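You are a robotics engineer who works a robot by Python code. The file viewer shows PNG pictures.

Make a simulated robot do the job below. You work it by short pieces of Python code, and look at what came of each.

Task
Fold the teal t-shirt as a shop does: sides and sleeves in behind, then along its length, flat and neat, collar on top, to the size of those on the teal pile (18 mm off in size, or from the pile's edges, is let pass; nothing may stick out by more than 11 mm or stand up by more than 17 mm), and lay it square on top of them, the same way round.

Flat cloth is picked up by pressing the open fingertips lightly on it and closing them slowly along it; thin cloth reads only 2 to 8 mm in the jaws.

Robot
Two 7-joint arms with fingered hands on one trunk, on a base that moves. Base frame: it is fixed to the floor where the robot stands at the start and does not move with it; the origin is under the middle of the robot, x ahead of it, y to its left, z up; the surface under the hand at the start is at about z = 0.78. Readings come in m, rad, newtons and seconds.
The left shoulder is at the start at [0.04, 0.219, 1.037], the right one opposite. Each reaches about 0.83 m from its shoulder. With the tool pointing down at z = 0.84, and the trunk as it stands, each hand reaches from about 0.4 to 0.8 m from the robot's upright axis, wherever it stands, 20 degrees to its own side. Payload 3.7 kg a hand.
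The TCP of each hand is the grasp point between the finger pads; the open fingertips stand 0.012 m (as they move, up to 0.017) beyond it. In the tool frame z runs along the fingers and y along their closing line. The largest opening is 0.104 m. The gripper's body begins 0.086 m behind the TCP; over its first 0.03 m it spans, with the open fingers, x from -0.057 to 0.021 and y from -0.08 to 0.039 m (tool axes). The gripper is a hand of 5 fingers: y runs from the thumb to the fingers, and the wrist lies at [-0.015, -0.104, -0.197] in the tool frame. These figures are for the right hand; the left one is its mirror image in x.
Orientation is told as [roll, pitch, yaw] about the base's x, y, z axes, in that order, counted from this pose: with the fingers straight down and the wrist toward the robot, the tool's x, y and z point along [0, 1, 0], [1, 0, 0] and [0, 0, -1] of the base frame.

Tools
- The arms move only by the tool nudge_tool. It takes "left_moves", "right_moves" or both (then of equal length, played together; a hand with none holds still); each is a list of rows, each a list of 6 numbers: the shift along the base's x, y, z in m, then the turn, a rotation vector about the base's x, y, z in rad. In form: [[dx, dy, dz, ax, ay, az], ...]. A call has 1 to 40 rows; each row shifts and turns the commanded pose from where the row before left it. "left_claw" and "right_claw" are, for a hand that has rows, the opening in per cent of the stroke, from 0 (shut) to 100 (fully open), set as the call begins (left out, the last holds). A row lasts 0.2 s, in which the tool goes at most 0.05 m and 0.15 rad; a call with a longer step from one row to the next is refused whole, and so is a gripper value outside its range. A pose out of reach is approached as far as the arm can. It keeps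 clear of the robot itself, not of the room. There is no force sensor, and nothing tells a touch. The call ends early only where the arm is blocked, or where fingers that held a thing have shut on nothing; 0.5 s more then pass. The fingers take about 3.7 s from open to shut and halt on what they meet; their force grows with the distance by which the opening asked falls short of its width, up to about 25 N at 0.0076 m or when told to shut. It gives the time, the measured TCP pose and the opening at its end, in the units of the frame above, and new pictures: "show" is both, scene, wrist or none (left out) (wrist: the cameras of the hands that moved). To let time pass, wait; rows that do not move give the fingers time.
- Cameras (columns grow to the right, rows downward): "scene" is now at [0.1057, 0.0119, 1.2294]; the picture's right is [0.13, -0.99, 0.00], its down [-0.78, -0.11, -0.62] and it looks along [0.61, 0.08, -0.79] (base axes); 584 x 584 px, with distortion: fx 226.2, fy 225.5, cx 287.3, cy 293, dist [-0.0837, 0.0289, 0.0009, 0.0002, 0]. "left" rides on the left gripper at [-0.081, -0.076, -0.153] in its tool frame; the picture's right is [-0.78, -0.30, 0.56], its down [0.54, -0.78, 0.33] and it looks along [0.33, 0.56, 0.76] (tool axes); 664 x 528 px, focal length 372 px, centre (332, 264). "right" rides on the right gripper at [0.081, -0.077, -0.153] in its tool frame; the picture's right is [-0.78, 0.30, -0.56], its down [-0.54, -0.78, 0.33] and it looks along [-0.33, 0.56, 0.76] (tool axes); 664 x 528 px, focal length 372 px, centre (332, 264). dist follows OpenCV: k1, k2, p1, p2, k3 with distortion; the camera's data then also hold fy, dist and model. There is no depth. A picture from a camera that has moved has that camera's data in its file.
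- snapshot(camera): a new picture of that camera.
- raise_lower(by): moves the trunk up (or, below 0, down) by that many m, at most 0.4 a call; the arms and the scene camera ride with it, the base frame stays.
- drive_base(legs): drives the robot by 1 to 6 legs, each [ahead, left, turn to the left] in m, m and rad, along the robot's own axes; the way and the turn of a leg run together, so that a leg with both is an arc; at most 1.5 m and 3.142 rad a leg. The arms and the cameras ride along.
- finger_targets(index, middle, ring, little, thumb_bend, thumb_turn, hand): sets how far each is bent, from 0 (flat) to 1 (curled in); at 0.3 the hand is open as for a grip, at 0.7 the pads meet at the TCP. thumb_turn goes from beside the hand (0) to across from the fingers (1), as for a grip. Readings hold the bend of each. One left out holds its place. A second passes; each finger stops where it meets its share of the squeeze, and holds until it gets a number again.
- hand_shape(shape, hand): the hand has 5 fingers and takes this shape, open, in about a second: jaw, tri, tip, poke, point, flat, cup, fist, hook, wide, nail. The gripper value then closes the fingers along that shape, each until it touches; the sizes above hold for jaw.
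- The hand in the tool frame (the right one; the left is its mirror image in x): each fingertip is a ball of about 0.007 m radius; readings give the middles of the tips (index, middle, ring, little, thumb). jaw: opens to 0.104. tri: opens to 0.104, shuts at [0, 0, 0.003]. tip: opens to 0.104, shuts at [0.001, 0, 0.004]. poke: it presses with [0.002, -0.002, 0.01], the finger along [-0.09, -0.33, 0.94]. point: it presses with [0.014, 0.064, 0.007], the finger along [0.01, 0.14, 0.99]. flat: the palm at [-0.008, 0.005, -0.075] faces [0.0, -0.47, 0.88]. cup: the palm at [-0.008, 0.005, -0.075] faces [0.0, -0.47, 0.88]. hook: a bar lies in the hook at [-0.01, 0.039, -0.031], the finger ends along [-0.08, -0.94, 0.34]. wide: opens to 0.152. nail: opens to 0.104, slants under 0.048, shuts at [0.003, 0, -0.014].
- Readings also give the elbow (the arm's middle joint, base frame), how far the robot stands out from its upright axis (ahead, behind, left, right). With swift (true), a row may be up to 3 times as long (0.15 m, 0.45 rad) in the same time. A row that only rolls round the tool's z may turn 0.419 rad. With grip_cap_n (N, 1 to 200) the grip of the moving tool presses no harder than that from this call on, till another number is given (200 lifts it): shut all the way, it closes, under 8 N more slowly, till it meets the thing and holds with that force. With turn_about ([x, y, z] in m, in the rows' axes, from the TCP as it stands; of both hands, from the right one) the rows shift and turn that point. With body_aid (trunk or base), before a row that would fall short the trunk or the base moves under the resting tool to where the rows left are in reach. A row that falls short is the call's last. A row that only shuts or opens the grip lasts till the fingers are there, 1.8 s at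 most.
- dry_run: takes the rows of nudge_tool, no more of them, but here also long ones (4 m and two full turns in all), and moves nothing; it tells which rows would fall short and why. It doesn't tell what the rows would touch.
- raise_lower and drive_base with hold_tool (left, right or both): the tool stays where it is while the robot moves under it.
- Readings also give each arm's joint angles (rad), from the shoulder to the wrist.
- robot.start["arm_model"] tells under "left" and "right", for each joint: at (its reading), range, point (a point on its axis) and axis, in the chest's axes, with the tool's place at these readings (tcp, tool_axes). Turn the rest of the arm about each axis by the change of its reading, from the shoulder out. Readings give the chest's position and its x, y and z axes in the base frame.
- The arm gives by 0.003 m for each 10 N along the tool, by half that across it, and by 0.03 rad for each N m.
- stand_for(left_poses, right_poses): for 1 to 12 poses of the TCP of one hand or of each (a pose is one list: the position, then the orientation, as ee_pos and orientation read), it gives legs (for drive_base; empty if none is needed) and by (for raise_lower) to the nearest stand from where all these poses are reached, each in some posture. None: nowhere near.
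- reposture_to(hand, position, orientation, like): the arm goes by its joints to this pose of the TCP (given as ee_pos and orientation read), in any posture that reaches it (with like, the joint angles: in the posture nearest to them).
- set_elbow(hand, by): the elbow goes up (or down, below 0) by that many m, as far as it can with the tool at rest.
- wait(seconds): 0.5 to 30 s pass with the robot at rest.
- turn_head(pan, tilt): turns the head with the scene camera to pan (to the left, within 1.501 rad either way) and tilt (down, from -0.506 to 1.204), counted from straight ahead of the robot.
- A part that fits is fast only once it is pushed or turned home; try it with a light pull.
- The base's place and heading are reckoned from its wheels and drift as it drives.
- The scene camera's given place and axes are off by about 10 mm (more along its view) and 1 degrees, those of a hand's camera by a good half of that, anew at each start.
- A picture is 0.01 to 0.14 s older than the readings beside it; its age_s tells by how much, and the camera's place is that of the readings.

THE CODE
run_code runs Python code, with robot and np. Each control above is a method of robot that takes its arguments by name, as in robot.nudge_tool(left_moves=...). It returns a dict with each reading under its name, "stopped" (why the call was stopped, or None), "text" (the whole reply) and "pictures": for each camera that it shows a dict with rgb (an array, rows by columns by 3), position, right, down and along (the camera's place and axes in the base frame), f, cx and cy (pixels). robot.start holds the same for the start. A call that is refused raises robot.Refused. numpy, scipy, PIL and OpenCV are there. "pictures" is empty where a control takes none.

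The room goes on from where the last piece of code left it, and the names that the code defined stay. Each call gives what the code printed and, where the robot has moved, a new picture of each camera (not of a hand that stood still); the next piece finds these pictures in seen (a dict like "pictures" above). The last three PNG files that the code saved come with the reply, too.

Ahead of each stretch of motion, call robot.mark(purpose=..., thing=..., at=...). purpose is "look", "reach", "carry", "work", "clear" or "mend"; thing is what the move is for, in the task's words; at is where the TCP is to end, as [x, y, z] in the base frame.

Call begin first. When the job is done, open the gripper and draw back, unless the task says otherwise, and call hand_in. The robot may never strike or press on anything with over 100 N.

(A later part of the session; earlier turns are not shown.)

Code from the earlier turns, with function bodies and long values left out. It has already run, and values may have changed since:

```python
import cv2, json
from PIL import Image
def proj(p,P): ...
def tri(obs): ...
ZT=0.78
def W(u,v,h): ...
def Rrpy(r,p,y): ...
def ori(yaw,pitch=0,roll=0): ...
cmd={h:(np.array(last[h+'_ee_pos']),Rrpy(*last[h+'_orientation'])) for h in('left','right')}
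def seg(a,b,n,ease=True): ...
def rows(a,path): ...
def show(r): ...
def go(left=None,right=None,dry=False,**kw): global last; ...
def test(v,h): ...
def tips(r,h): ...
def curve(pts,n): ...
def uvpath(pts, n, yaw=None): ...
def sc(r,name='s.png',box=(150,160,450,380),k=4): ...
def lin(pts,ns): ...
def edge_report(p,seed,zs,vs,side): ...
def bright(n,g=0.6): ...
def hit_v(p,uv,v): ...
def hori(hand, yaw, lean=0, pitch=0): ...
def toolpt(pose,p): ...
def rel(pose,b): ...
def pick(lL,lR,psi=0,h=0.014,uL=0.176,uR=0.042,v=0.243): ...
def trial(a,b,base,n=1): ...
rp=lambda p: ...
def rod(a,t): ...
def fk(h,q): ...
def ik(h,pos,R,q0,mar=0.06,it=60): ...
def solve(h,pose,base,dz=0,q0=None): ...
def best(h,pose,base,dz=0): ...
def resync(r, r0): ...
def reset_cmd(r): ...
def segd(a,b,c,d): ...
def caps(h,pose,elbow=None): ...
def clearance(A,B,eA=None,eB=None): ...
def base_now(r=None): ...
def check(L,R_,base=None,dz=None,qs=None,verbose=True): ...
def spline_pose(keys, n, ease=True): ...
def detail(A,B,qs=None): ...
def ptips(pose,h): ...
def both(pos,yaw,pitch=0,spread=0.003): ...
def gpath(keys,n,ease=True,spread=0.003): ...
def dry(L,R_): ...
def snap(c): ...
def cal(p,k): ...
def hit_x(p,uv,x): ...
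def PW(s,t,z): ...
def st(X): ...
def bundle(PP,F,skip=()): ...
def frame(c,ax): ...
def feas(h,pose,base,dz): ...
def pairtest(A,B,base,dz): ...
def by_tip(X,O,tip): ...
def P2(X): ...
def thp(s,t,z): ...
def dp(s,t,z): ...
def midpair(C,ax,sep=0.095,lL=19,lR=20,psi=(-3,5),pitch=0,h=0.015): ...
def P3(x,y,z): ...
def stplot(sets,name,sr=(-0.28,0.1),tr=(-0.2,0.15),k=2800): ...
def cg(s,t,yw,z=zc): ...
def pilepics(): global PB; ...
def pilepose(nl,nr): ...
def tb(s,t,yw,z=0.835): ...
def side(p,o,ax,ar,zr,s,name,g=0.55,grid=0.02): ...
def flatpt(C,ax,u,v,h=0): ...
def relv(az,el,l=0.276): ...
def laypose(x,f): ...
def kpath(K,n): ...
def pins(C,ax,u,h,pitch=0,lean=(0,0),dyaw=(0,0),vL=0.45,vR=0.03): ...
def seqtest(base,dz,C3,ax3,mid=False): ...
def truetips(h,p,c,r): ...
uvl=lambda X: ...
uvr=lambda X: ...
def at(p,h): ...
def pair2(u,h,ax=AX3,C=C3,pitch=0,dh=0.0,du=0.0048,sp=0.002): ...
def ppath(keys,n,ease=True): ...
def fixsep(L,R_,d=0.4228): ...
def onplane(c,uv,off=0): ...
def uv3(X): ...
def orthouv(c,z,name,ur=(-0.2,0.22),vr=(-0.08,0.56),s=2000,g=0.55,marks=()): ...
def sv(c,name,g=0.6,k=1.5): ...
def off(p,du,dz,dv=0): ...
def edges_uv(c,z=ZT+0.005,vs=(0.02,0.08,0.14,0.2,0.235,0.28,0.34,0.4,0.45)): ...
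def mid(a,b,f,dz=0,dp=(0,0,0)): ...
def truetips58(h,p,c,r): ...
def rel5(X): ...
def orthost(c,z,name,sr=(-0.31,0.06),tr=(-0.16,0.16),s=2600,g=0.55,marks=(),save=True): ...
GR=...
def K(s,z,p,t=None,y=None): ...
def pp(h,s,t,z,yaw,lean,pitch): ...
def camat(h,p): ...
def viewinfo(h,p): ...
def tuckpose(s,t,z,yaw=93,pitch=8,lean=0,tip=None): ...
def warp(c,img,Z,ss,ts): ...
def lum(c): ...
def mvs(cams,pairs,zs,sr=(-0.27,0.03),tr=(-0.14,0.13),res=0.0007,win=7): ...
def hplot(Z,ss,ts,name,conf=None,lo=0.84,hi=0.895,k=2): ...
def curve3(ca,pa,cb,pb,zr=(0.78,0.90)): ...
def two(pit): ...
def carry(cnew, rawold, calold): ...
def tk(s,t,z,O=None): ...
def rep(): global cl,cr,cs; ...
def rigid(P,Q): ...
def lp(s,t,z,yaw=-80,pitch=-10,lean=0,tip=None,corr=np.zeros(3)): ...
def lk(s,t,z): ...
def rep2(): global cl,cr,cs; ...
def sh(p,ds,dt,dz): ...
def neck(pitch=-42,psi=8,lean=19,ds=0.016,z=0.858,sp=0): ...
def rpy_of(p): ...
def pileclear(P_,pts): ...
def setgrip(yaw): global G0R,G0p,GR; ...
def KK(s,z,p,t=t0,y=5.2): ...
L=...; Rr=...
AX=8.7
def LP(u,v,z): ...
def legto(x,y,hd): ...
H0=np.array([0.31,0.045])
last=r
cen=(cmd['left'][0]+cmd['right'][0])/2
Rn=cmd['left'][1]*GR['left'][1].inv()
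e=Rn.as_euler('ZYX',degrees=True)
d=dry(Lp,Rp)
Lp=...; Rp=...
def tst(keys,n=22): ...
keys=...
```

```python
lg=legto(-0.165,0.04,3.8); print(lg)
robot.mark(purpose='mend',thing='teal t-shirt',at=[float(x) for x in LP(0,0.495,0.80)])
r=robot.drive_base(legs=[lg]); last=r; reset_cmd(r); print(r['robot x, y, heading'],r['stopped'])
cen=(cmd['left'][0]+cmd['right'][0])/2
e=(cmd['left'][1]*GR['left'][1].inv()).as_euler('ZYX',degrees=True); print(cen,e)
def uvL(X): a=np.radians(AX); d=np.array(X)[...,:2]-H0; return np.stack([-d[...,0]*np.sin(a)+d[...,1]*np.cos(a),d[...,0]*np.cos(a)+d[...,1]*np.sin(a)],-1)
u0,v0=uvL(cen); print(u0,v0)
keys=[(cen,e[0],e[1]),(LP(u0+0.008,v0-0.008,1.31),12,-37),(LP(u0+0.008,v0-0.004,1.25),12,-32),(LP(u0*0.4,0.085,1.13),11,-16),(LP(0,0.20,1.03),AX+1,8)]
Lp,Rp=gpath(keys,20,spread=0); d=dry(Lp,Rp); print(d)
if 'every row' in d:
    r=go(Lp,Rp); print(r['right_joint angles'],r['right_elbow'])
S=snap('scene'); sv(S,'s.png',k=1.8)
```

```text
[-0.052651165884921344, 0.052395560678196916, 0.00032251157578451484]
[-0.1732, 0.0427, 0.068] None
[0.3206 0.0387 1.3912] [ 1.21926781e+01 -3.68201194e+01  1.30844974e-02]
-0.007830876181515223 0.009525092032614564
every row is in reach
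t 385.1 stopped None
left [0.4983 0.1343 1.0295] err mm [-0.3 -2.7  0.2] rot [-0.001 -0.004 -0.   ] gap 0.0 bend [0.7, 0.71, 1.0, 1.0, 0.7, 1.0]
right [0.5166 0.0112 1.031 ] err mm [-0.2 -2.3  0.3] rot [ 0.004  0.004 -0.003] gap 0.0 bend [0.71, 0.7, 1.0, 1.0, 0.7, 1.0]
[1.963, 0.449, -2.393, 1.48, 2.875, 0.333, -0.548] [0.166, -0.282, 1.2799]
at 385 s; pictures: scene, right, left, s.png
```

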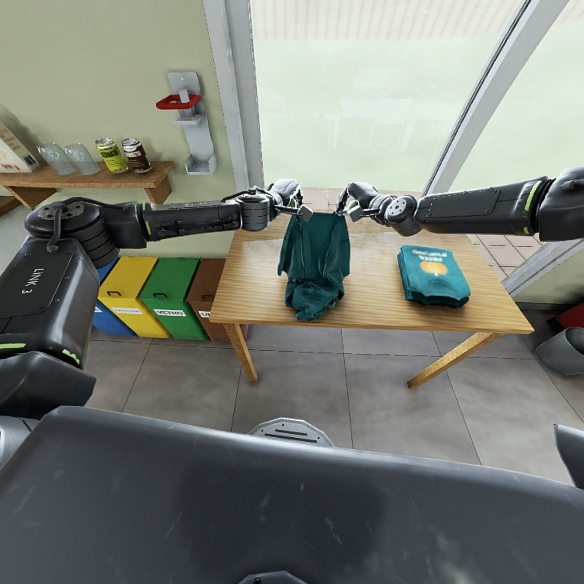

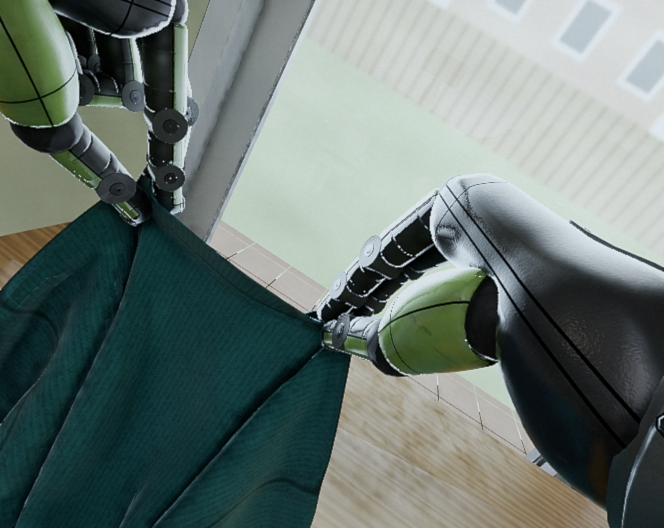

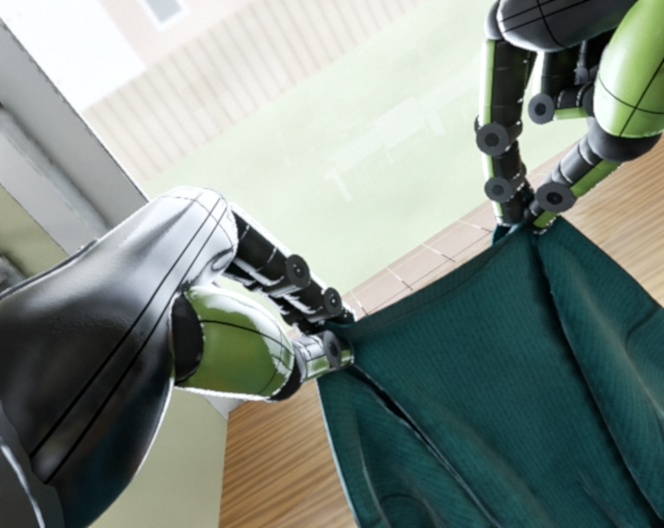

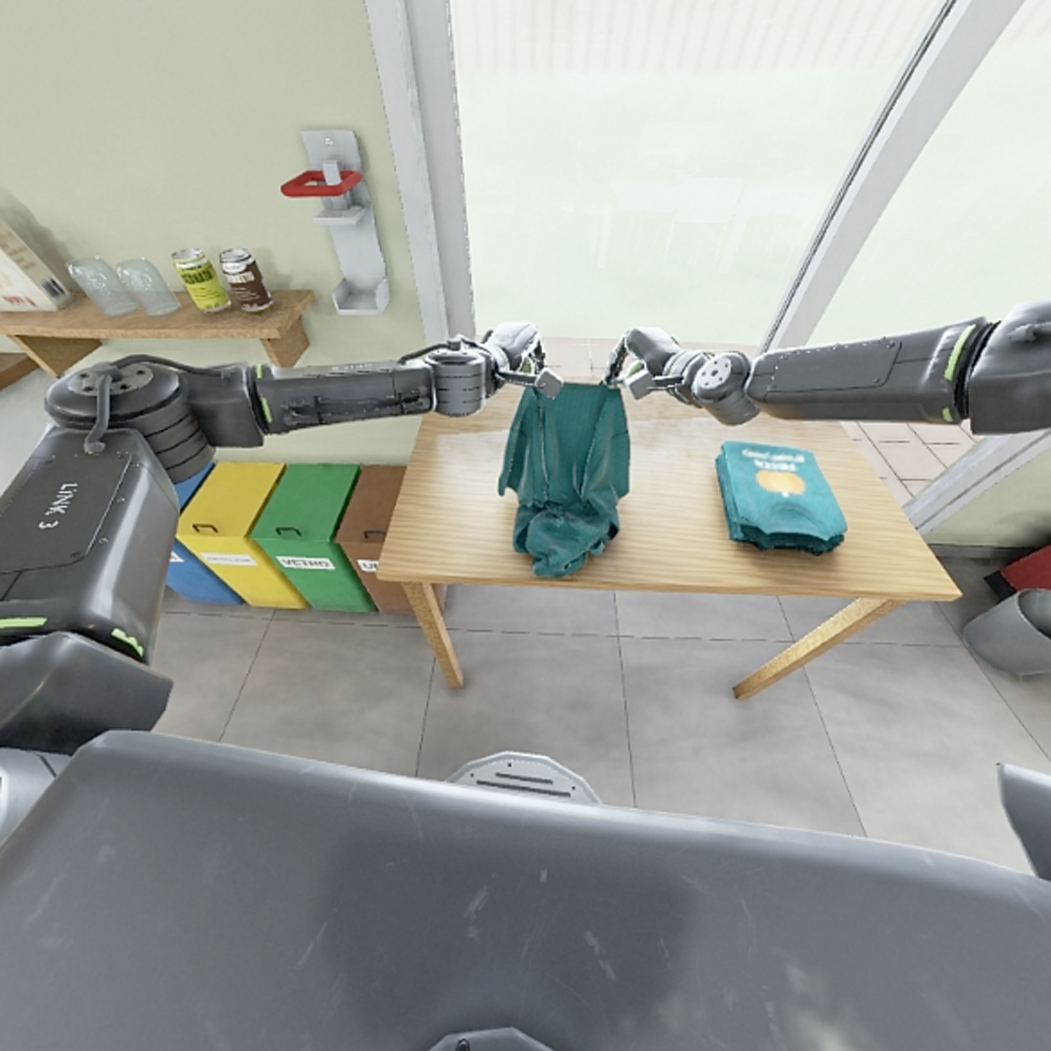

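```python
r=robot.raise_lower(by=-0.13); last=r; reset_cmd(r); print(r['stopped'],r['left_ee_pos'],r['chest position'])
lg=legto(0.075,0.045,7); print(lg)
r=robot.drive_base(legs=[lg]); last=r; reset_cmd(r); print(r['robot x, y, heading'],r['stopped']); show(r)
cen=(cmd['left'][0]+cmd['right'][0])/2; print(uvL(cen),cen)
S=snap('scene'); sv(S,'s.png',k=1.8)
```

```text
None [0.4986, 0.1344, 0.8997] [-0.1685, 0.0408, 1.0526]
[0.24704772290759838, -0.021050311787239404, 0.05417304763960307]
[0.0742, 0.0429, 0.115] None
t 390.5 stopped None
left [0.739  0.1728 0.8987] err mm [-1.3 -0.6  1. ] rot [0. 0. 0.] gap 0.0 bend [0.7, 0.71, 1.0, 1.0, 0.7, 1.0]
right [0.7637 0.0505 0.8998] err mm [-1.3 -0.6  1. ] rot [0. 0. 0.] gap 0.0 bend [0.71, 0.7, 1.0, 1.0, 0.7, 1.0]
[-0.00047939  0.44772911] [0.75265 0.11225 0.89825]
at 391 s; pictures: scene, right, left, s.png
```

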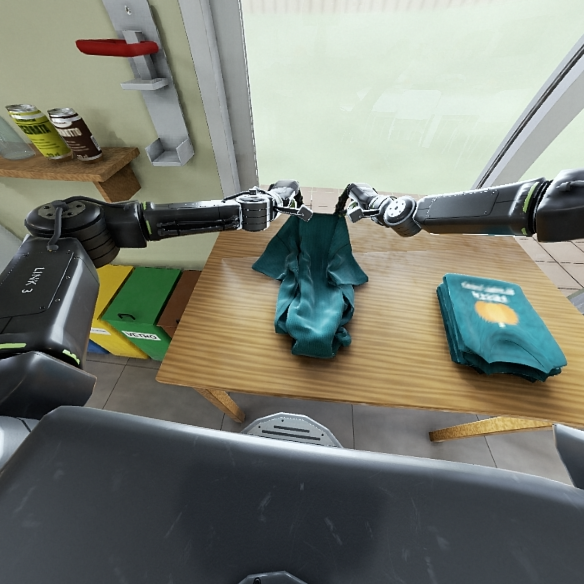

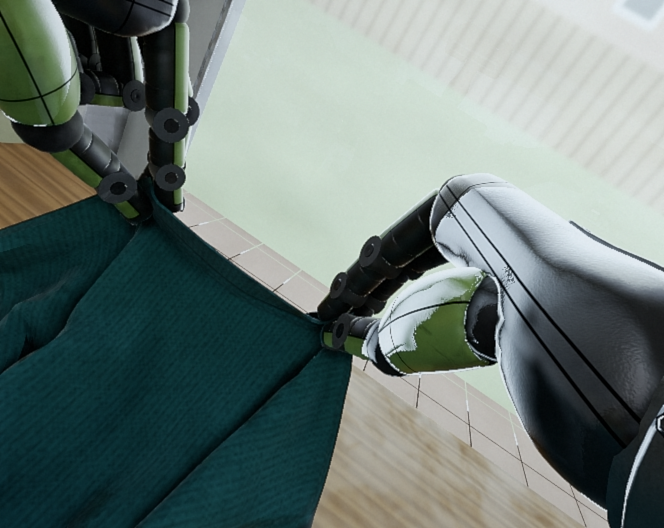

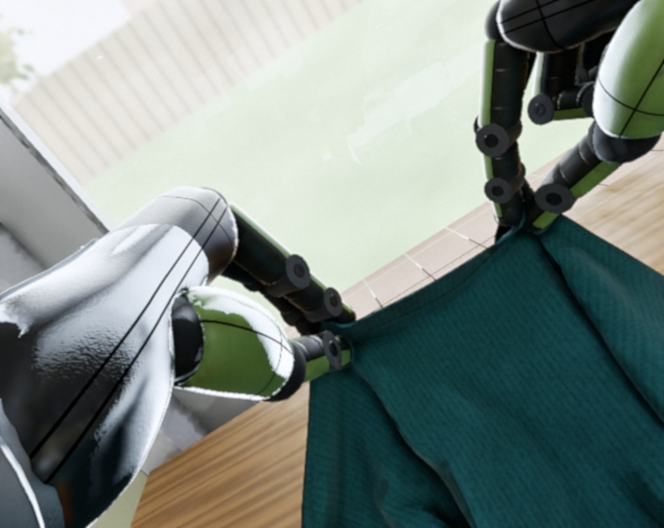

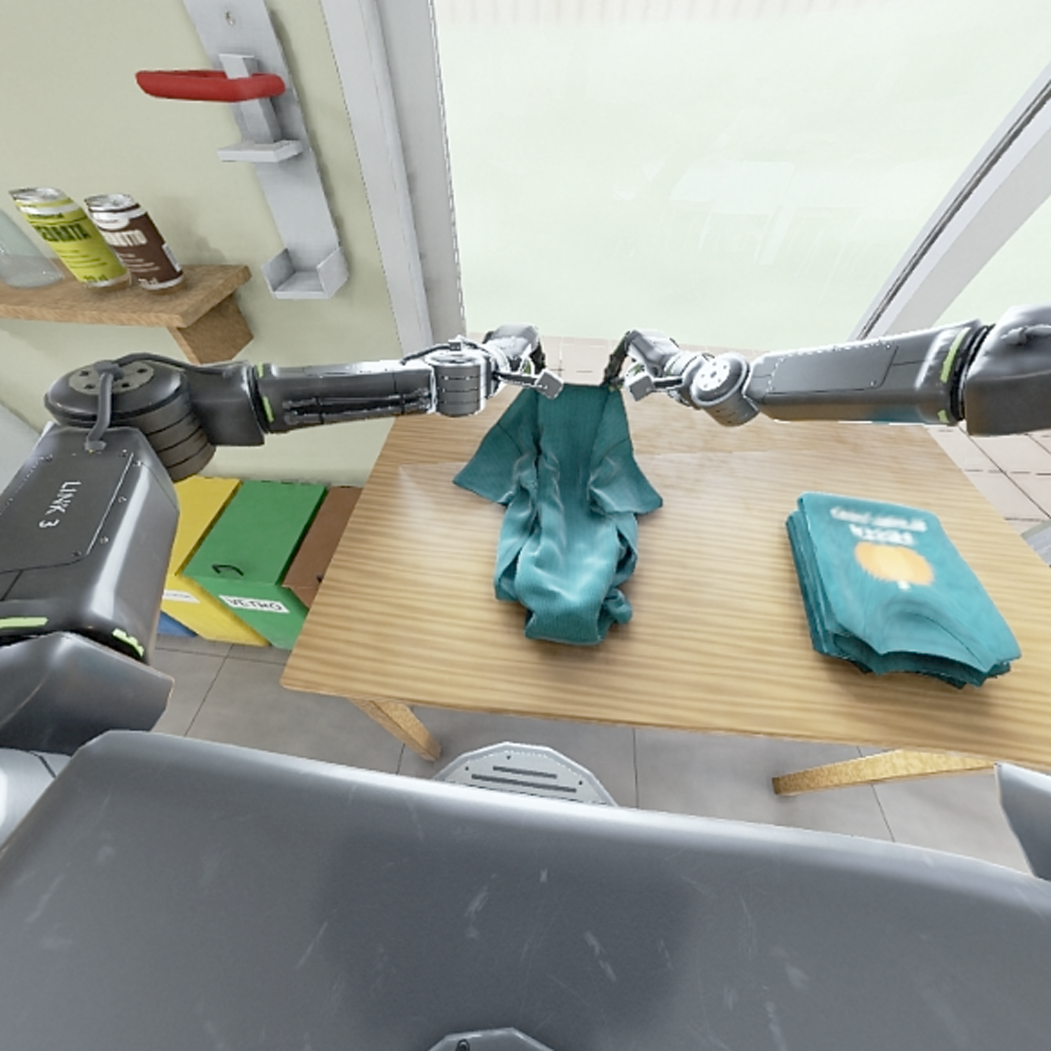

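```python
e=(cmd['left'][1]*GR['left'][1].inv()).as_euler('ZYX',degrees=True); print(e)
keys=[(cen,e[0],e[1]),(LP(0,0.468,0.84),AX+1,24),(LP(0,0.478,0.806),AX,36)]
Lp,Rp=gpath(keys,7,spread=0); d=dry(Lp,Rp); print(d)
if 'every row' in d:
    r=go(Lp,Rp)
    robot.mark(purpose='mend',thing='teal t-shirt',at=[float(x) for x in LP(0,0.46,0.88)])
    k=keys[-1]
    L2,R2=gpath([k,(LP(0,0.482,0.812),AX,35),(LP(0,0.48,0.86),AX,33)],7,spread=0)
    L2=[Lp[-1]]*2+L2; R2=[Rp[-1]]*2+R2
    r=go(L2,R2,left_claw=45,right_claw=45); print(r['right_joint angles'],r['right_elbow'])
S=snap('scene'); sv(S,'s.png',k=1.8)
```

```text
[12.55734214  8.05712468 -0.04580043]
every row is in reach
t 393.4 stopped None
left [0.7718 0.1771 0.8065] err mm [-2.2 -2.   1.8] rot [ 0.    -0.001  0.004] gap 0.0 bend [0.7, 0.71, 1.0, 1.0, 0.7, 1.0]
right [0.7895 0.0541 0.8092] err mm [-1.5 -1.4  1.9] rot [ 0.    -0.005 -0.   ] gap 0.0 bend [0.71, 0.7, 1.0, 1.0, 0.7, 1.0]
t 396.5 stopped None
left [0.7738 0.1781 0.8606] err mm [-2.2 -1.3  1.9] rot [0.001 0.002 0.003] gap 0.0476 bend [0.51, 0.52, 0.95, 0.96, 0.51, 1.0]
right [0.7913 0.0546 0.8629] err mm [-1.6 -1.2  1.6] rot [-0.005 -0.002 -0.002] gap 0.0472 bend [0.52, 0.52, 0.95, 0.96, 0.53, 1.0]
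[1.885, 0.229, -2.436, 0.984, 2.489, -0.305, 0.161] [0.446, -0.191, 1.1351]
at 397 s; pictures: scene, right, left, s.png
```

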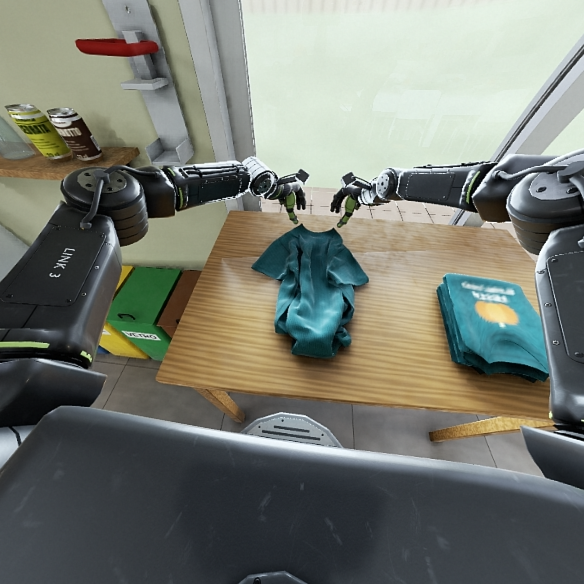

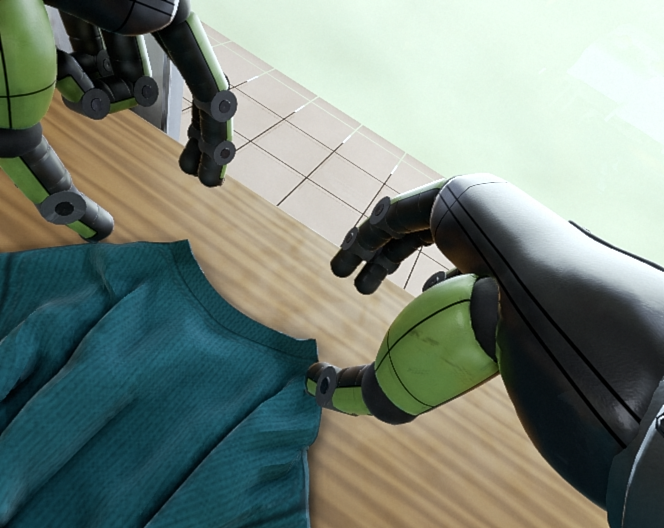

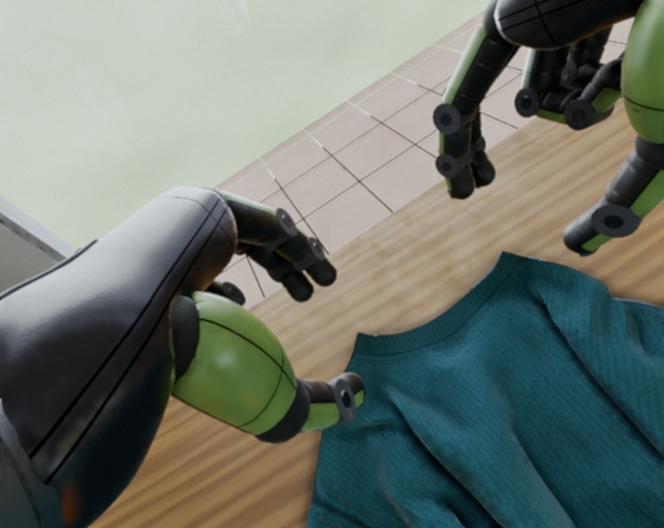

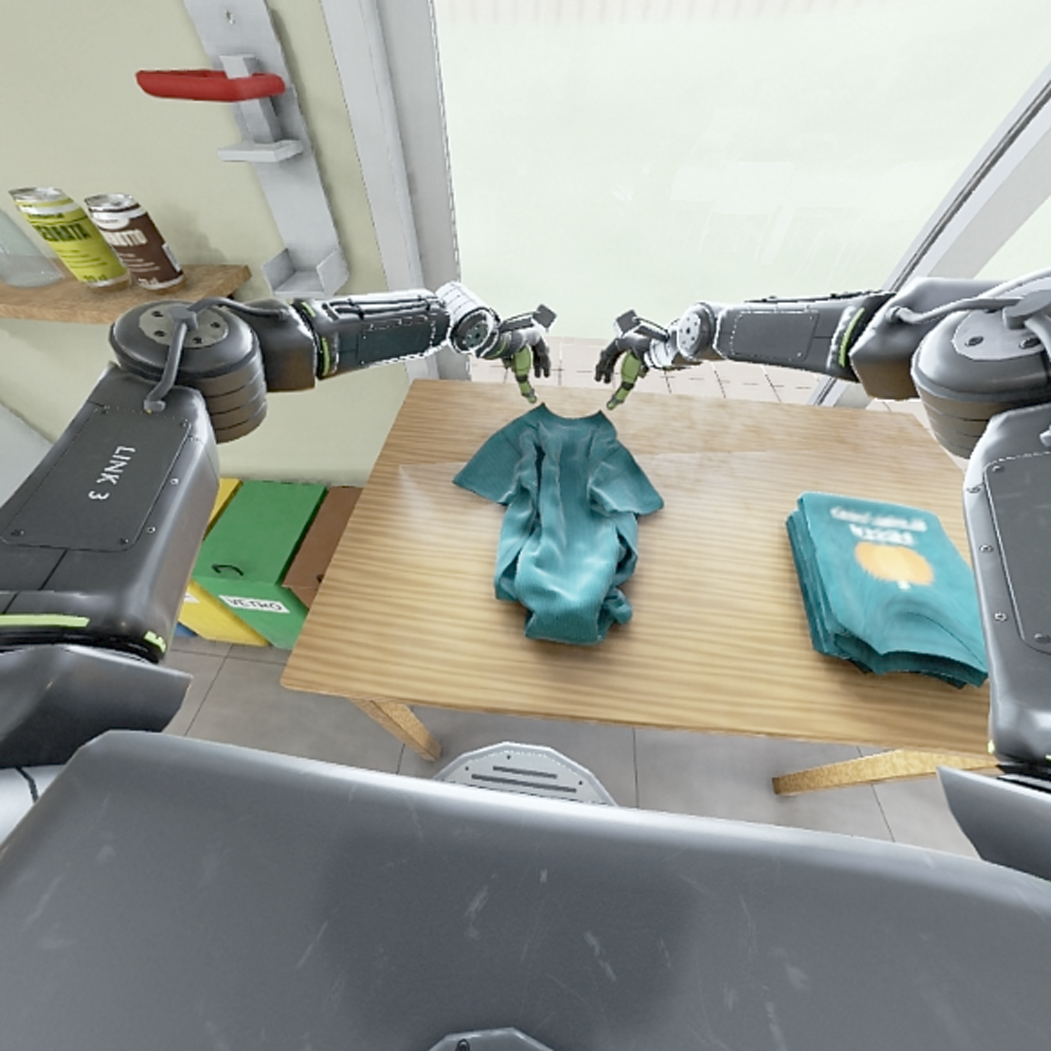

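```python
def orthoL(c,z,name,ur=(-0.32,0.32),vr=(-0.06,0.56),s=1600,g=0.6,marks=(),save=True):
    us=np.arange(ur[1],ur[0],-1/s); vs=np.arange(vr[1],vr[0],-1/s); Vv,Uu=np.meshgrid(vs,us,indexing='ij')
    a=np.radians(AX); P=np.stack([H0[0]+Vv*np.cos(a)-Uu*np.sin(a),H0[1]+Vv*np.sin(a)+Uu*np.cos(a),np.full_like(Uu,z)],-1)
    q=proj(c,P).astype(np.float32); im=cv2.remap(np.ascontiguousarray(c['rgb']),q[...,0],q[...,1],cv2.INTER_CUBIC); im=(255*(im/255.)**g).astype(np.uint8); ov=im.copy()
    for v in np.arange(np.ceil(vr[0]/0.05)*0.05,vr[1],0.05): y=int((vr[1]-v)*s); cv2.line(ov,(0,y),(im.shape[1],y),(255,255,255),1); [cv2.putText(i,'%.2f'%v,(2,y-2),0,0.45,(255,0,0),1) for i in(im,ov)]
    for u in np.arange(np.ceil(ur[0]/0.05)*0.05,ur[1],0.05): x=int((ur[1]-u)*s); cv2.line(ov,(x,0),(x,im.shape[0]),(255,255,255),1); [cv2.putText(i,'%.2f'%u,(x+2,12),0,0.45,(255,0,0),1) for i in(im,ov)]
    im=cv2.addWeighted(im,0.7,ov,0.3,0)
    for m in marks: u,v=uvL(m); cv2.drawMarker(im,(int((ur[1]-u)*s),int((vr[1]-v)*s)),(255,0,255),cv2.MARKER_CROSS,12,1)
    if save: Image.fromarray(im).save(name)
    return im
def snaps():
    global S,L,Rr,cS,cL,cR
    S=snap('scene');L=snap('left');Rr=snap('right'); cS=cal(S,'scene'); cL=cal(L,'left'); cR=cal(Rr,'right')
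snaps()
orthoL(cS,0.785,'o.png')
a=orthoL(cL,0.785,'',ur=(-0.2,0.2),vr=(0.25,0.55),save=False); b=orthoL(cR,0.785,'',ur=(-0.2,0.2),vr=(0.25,0.55),save=False); Image.fromarray(np.hstack([a,b])).save('o2.png')
for n,a_,b_ in [('NL',(316,339),(356,332)),('NR',(188,240),(502,252))]: pass
print(tri([(cL,(316,339)),(cR,(502,252))]),tri([(cL,(188,240)),(cR,(356,332))]))
```

```text
(array([0.59830789, 0.1020163 , 1.08455403]), [0.030156862708584167, 0.03015686270858416]) (array([0.59067162, 0.08142971, 1.09343435]), [0.03025540253895687, 0.030255402538956866])
at 397 s; pictures: o.png, o2.png
```

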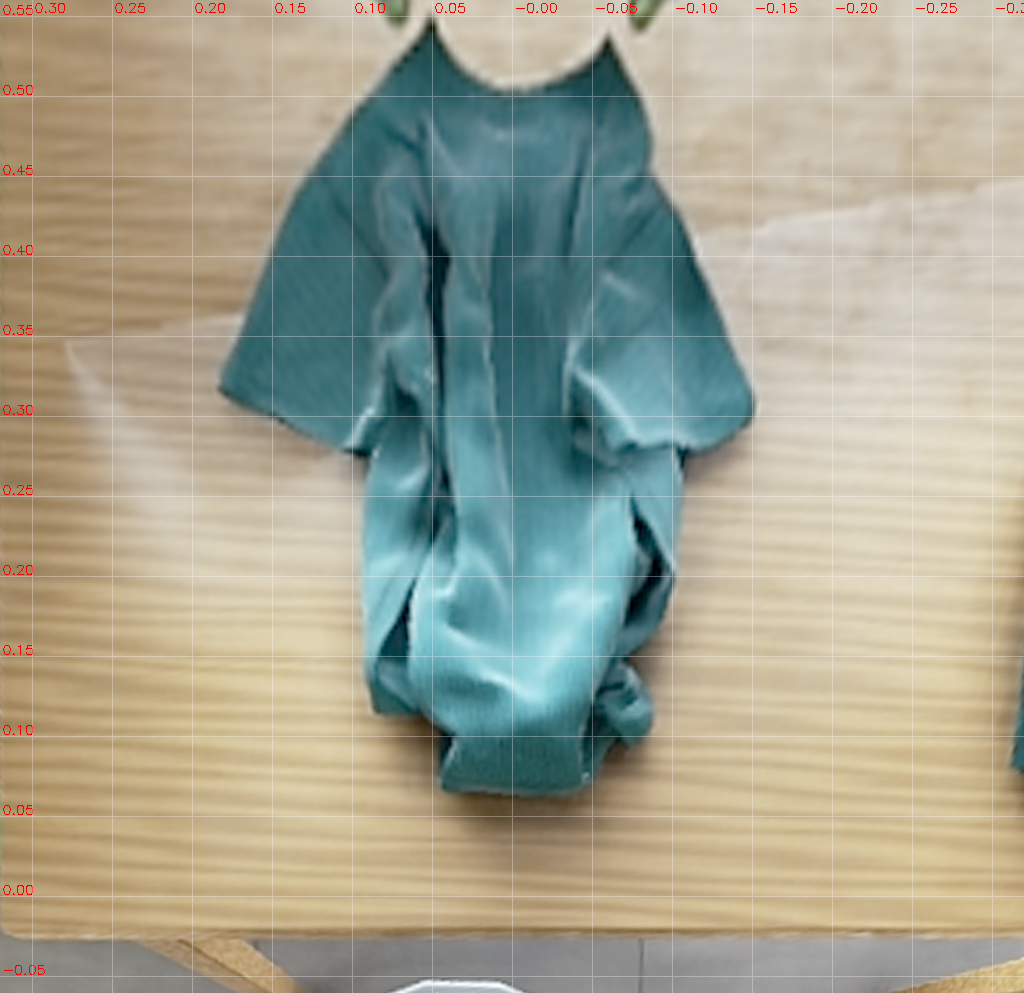

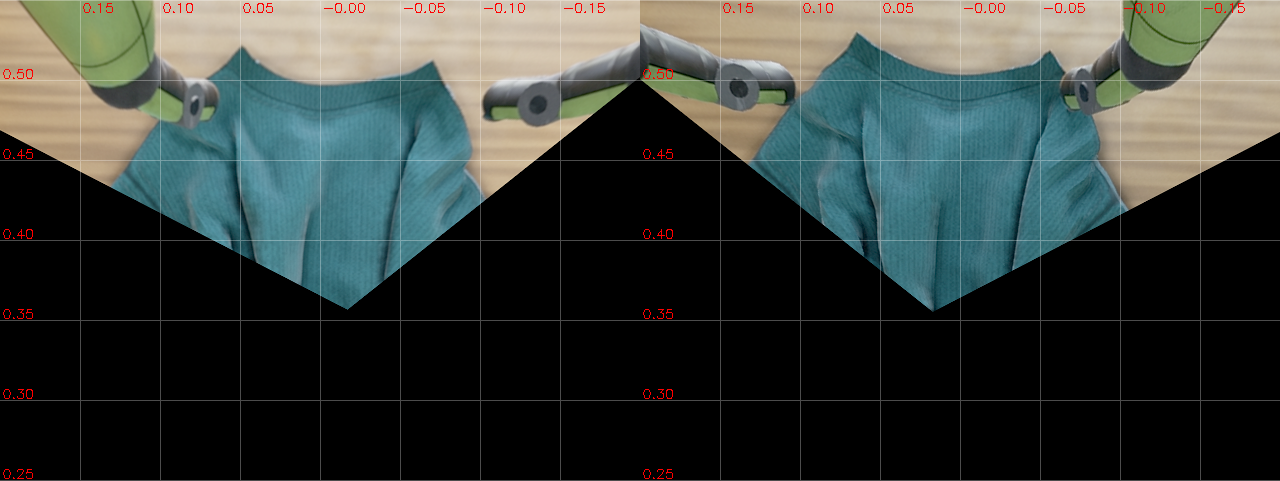

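```python
for a_,b_ in [((356,332),(188,240)),((502,252),(316,339))]:
    X,e_=tri([(cL,a_),(cR,b_)]); print(uvL(X),X[2],e_)
base,dz=base_now(); print(base,dz)
def lp(h,u,v,z,yaw,lean,pitch): return (LP(u,v,z),hori(h,AX+yaw,lean,pitch))
for yw in (25,35,45):
  for ln in (19,):
    A=lp('left',0.148,0.401,ZT+0.0145,yw,ln,-2.5); B=lp('right',-0.116,0.389,ZT+0.0145,-yw,ln+1,-2.5); print(yw,pairtest(A,B,base,dz),detail(A,B))
for v in(0.0,0.04,0.08):
  for p in(-30,-10,10,25):
    for yw in (-20,0):
      A=lp('left',0.195,v,1.22,yw,15,p); B=lp('right',-0.195,v,1.22,-yw,15,p); print(v,p,yw,pairtest(A,B,base,dz),pairtest(A,B,base,0.12))
```

```text
[0.04901325 0.5054466 ] 0.8154250534667148 [0.002505474983777366, 0.002505474983777482]
[-0.05442165  0.49509834] 0.8170316075766648 [0.0025638453675033263, 0.0025638453675032894]
(0.0756, 0.0448, np.float64(6.589014644004467)) 0.015900000000000025
25 (0, 0, 102) ([(102, 'cam', 'cam'), (122, 'brk', 'cam'), (123, 'cam', 'brk')], {'left': 0, 'right': 0}, array([0.35, 0.43, 1.1 ]), array([ 0.43, -0.24,  1.15]), array([ 1.79,  0.49, -2.17,  1.55,  0.91, -0.86,  2.05]), array([ 1.96,  0.36, -2.48,  1.56,  0.94, -0.61,  2.23]))
35 (0, 0, 80) ([(80, 'cam', 'cam'), (98, 'brk', 'cam'), (99, 'cam', 'brk')], {'left': 0, 'right': 0}, array([0.36, 0.42, 1.1 ]), array([ 0.44, -0.21,  1.16]), array([ 1.78,  0.44, -2.16,  1.54,  0.93, -1.01,  2.2 ]), array([ 1.97,  0.29, -2.5 ,  1.56,  1.01, -0.73,  2.38]))
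45 (0, 0, 61) ([(61, 'cam', 'cam'), (78, 'brk', 'cam'), (80, 'cam', 'brk')], {'left': 0, 'right': 0}, array([0.37, 0.4 , 1.1 ]), array([ 0.44, -0.19,  1.16]), array([ 1.77,  0.37, -2.15,  1.5 ,  0.98, -1.14,  2.33]), array([ 1.97,  0.21, -2.5 ,  1.53,  1.11, -0.85,  2.48]))
0.0 -30 -20 (0, 0, 354) (45, 16, 354)
0.0 -30 0 (0, 0, 271) (57, 44, 271)
0.0 -10 -20 (0, 0, 352) (0, 0, 352)
0.0 -10 0 (0, 0, 271) (9, 0, 271)
0.0 10 -20 (0, 0, 310) (0, 0, 310)
0.0 10 0 (0, 0, 271) (0, 0, 271)
0.0 25 -20 (0, 0, 275) (0, 0, 275)
0.0 25 0 (0, 0, 271) (0, 0, 271)
0.04 -30 -20 (0, 0, 354) (35, 6, 354)
0.04 -30 0 (0, 0, 271) (51, 37, 271)
0.04 -10 -20 (0, 0, 352) (0, 0, 352)
0.04 -10 0 (0, 0, 271) (0, 0, 271)
0.04 10 -20 (0, 0, 310) (0, 0, 310)
0.04 10 0 (0, 0, 271) (0, 0, 271)
0.04 25 -20 (0, 0, 275) (0, 0, 275)
0.04 25 0 (0, 0, 271) (0, 0, 271)
0.08 -30 -20 (0, 0, 354) (21, 0, 354)
0.08 -30 0 (0, 0, 271) (41, 25, 271)
0.08 -10 -20 (0, 0, 352) (0, 0, 352)
0.08 -10 0 (0, 0, 271) (0, 0, 271)
0.08 10 -20 (0, 0, 310) (0, 0, 310)
0.08 10 0 (0, 0, 271) (0, 0, 271)
0.08 25 -20 (0, 0, 275) (0, 0, 275)
0.08 25 0 (0, 0, 271) (0, 0, 271)
at 397 s; pictures: none, as the robot has not moved
```

```python
A=lp('left',0.148,0.398,ZT+0.05,33,19,-2.5); B=lp('right',-0.116,0.386,ZT+0.05,-33,20,-2.5)
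Lp=spline_pose([(0,cmd['left']),(0.5,mid(cmd['left'],A,0.55,dz=0.012)),(1,A)],9); Rp=spline_pose([(0,cmd['right']),(0.5,mid(cmd['right'],B,0.55,dz=0.012)),(1,B)],9)
print(np.abs(np.array(rows(cmd['left'],Lp))).max(0),np.abs(np.array(rows(cmd['right'],Rp))).max(0))
check(Lp,Rp); d=dry(Lp,Rp); print(d)
if 'every row' in d:
    robot.mark(purpose='mend',thing='teal t-shirt',at=[float(x) for x in LP(0.148,0.398,0.795)])
    r=go(Lp,Rp,left_claw=52,right_claw=52); print(r['right_joint angles'],r['left_joint angles'])
    snaps()
    a=orthoL(cL,0.787,'',ur=(0.0,0.25),vr=(0.28,0.53),s=2400,save=False,marks=tips(r,'left')[[0,1,4]]); b=orthoL(cR,0.787,'',ur=(-0.25,0.0),vr=(0.28,0.53),s=2400,save=False,marks=tips(r,'right')[[0,1,4]]); Image.fromarray(np.hstack([a,b])).save('o2.png')
```

```text
[0.01345041 0.01020252 0.00673708 0.01252488 0.01523658 0.10883763] [0.01186425 0.00949327 0.00696052 0.01049784 0.01802516 0.10776136]
[(0, 0, 57), (0, 0, 57), (0, 0, 58), (0, 0, 60), (0, 0, 64), (0, 0, 69), (0, 0, 74), (0, 0, 80), (0, 0, 84)]
every row is in reach
t 399.4 stopped None
left [0.6792 0.25   0.8316] err mm [-1.8 -1.5  1.6] rot [ 0.003 -0.001  0.   ] gap 0.0528 bend [0.49, 0.49, 0.95, 0.96, 0.5, 1.0]
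right [ 0.7074 -0.013   0.8321] err mm [-1.7 -1.7  2.1] rot [ 0.002 -0.001  0.   ] gap 0.0536 bend [0.5, 0.49, 0.95, 0.96, 0.5, 1.0]
[1.948, 0.449, -2.278, 1.623, 1.009, -0.878, 2.162] [1.861, 0.464, -2.138, 1.592, 0.988, -1.026, 2.126]
at 399 s; pictures: scene, right, left, o2.png
```

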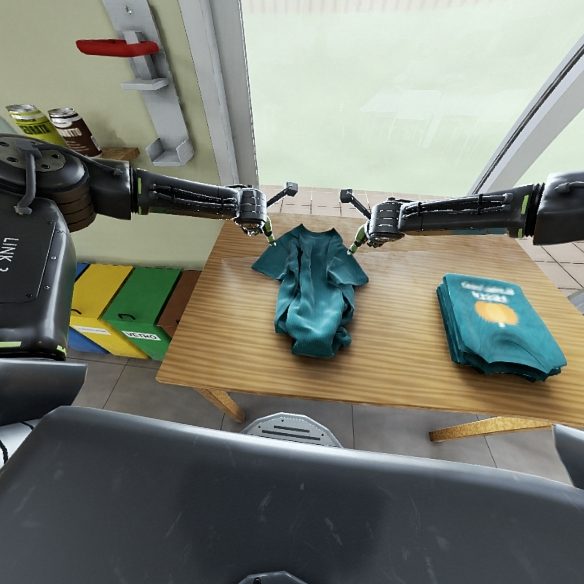

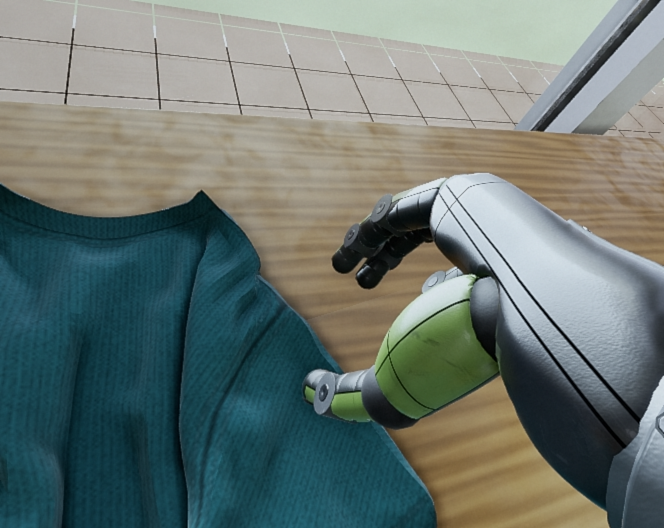

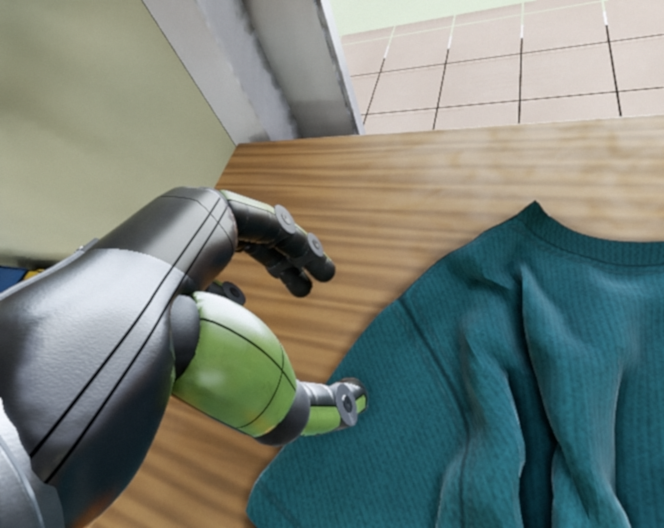

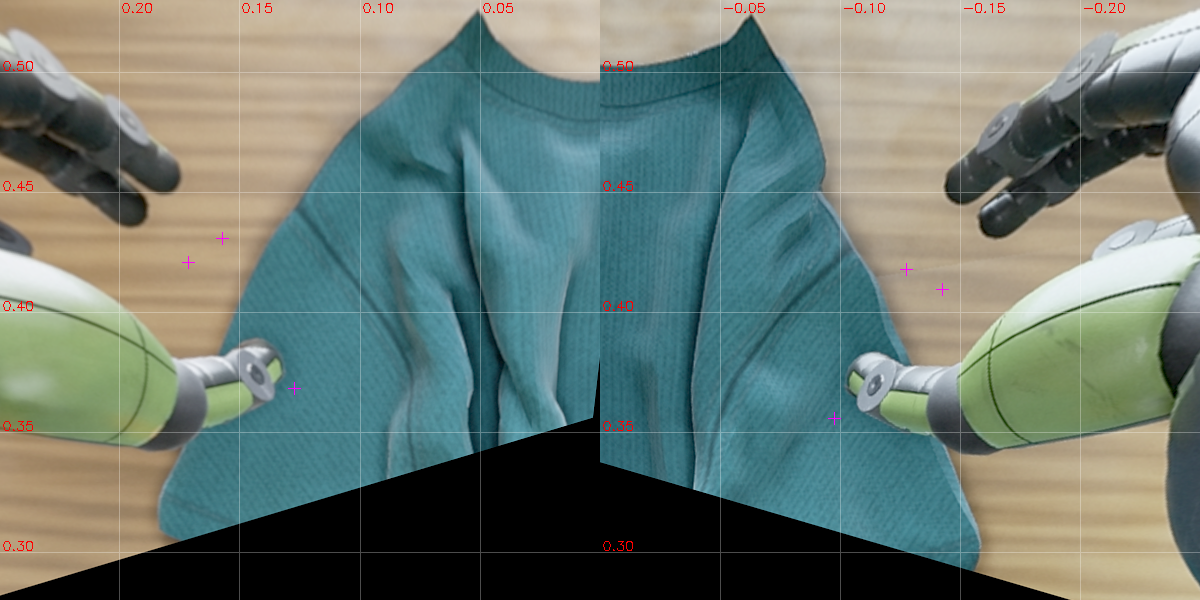

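```python
A=lp('left',0.148,0.402,ZT+0.0145,33,19,-2.5); B=lp('right',-0.121,0.382,ZT+0.0145,-33,20,-2.5)
r=go(seg(cmd['left'],A,5),seg(cmd['right'],B,5))
r=go([A]*10,[B]*10,left_claw=0,right_claw=0)
snaps(); sv(L,'l.png',k=1.3); sv(Rr,'r.png',k=1.3)
```

```text
t 400.8 stopped None
left [0.6834 0.2506 0.7961] err mm [-1.6 -1.5  1.6] rot [ 0.003 -0.001  0.   ] gap 0.0528 bend [0.49, 0.49, 0.95, 0.96, 0.5, 1.0]
right [ 0.7036 -0.0185  0.7962] err mm [-2.3 -1.7  1.7] rot [ 0.002 -0.001  0.   ] gap 0.0532 bend [0.5, 0.49, 0.95, 0.96, 0.5, 1.0]
t 408.1 stopped None
left [0.6833 0.2507 0.7964] err mm [-1.7 -1.4  1.9] rot [ 0.003 -0.001  0.   ] gap 0.0 bend [0.7, 0.72, 1.0, 1.0, 0.73, 1.0]
right [ 0.7044 -0.0182  0.7979] err mm [-1.5 -1.4  3.4] rot [ 0.001 -0.002  0.   ] gap 0.0 bend [0.71, 0.71, 1.0, 1.0, 0.7, 1.0]
at 408 s; pictures: scene, right, left, l.png, r.png
```

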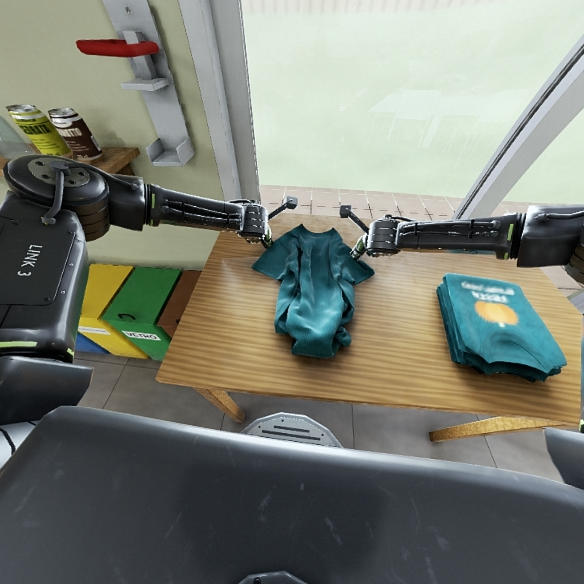

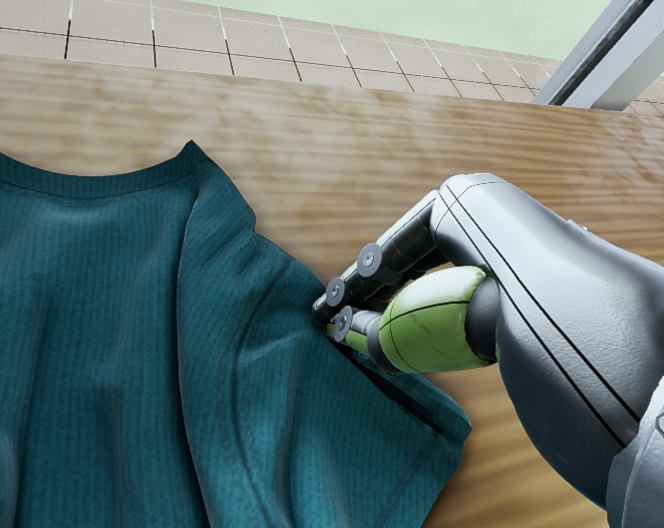

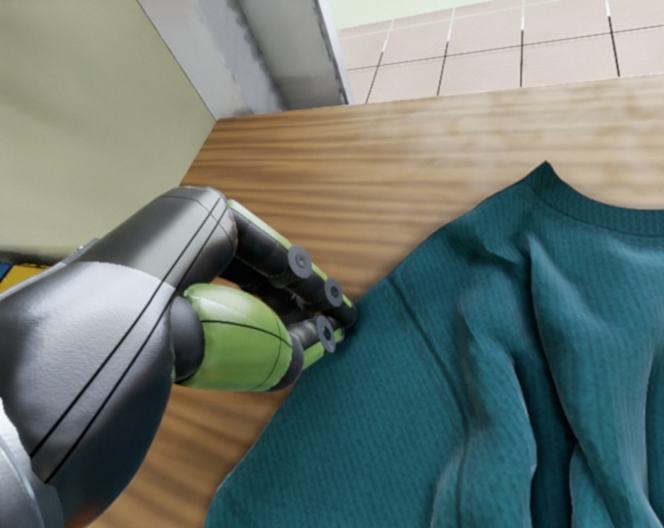

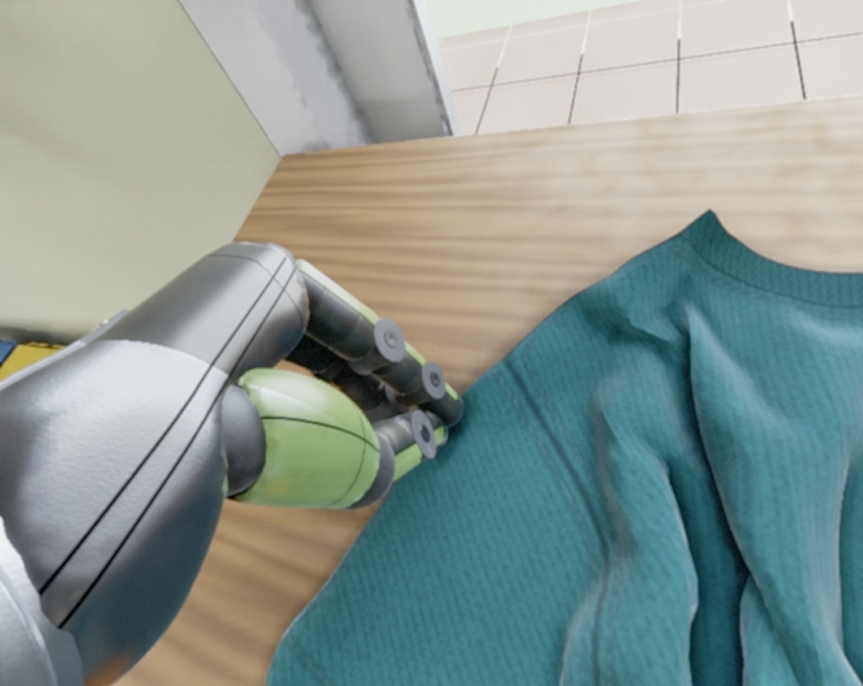

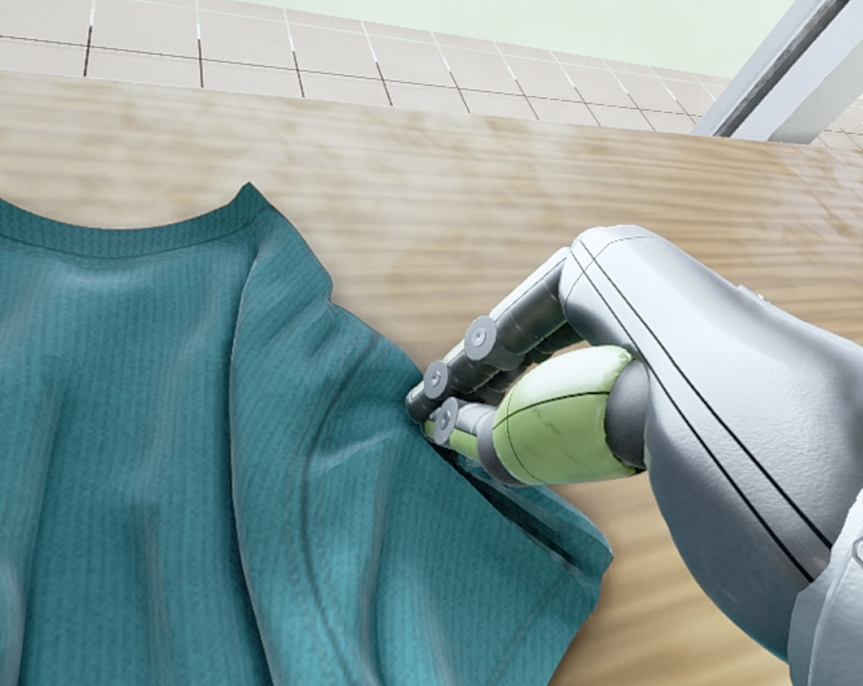

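```python
print(r['left_fingertips'],tips(r,'left')[:,2],tips(r,'right')[:,2])
Au=(A[0]+[0,0,0.008],A[1])
r=go([Au]*5,None,left_claw=52)
print(tips(r,'left')[:,2])
A=lp('left',0.147,0.401,ZT+0.011,33,19,-2.5)
r=go(seg(Au,A,3),None)
print(tips(r,'left')[:,2])
r=go([A]*4,None,left_claw=0)
snaps(); sv(L,'l.png',k=1.3)
```

```text
[[-0.0099, 0.004, 0.0038], [0.0092, 0.0004, 0.0031], [0.025, -0.0033, -0.0663], [0.0372, -0.0054, -0.0716], [-0.0005, 0.001, 0.0011]] [0.79620142 0.7905114  0.85080617 0.85176703 0.79556933] [0.79789574 0.79132152 0.85107449 0.85123369 0.79525162]
t 409.2 stopped None
left [0.683  0.2505 0.8047] err mm [-2.  -1.6  2.2] rot [ 0.003 -0.001  0.   ] gap 0.0544 bend [0.48, 0.49, 0.95, 0.96, 0.49, 1.0]
right [ 0.7044 -0.0182  0.7979] err mm [-1.5 -1.4  3.4] rot [ 0.001 -0.002  0.   ] gap 0.0 bend [0.71, 0.71, 1.0, 1.0, 0.7, 1.0]
[0.80402719 0.79977446 0.84761222 0.85122686 0.79957426]
t 410.1 stopped None
left [0.6828 0.2498 0.7937] err mm [-1.4 -1.2  2.7] rot [ 0.003 -0.001  0.   ] gap 0.0548 bend [0.49, 0.49, 0.95, 0.96, 0.48, 1.0]
right [ 0.7043 -0.0182  0.798 ] err mm [-1.6 -1.4  3.5] rot [ 0.001 -0.002  0.   ] gap 0.0 bend [0.71, 0.71, 1.0, 1.0, 0.7, 1.0]
[0.79381452 0.78887051 0.83661222 0.84022686 0.78839361]
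t 413.8 stopped None
left [0.6831 0.2497 0.7941] err mm [-1.1 -1.3  3.1] rot [ 0.005 -0.003  0.   ] gap 0.0 bend [0.72, 0.71, 1.0, 1.0, 0.7, 1.0]
right [ 0.7043 -0.0182  0.7979] err mm [-1.6 -1.4  3.4] rot [ 0.001 -0.002  0.   ] gap 0.0 bend [0.71, 0.71, 1.0, 1.0, 0.7, 1.0]
at 414 s; pictures: scene, l.png
```

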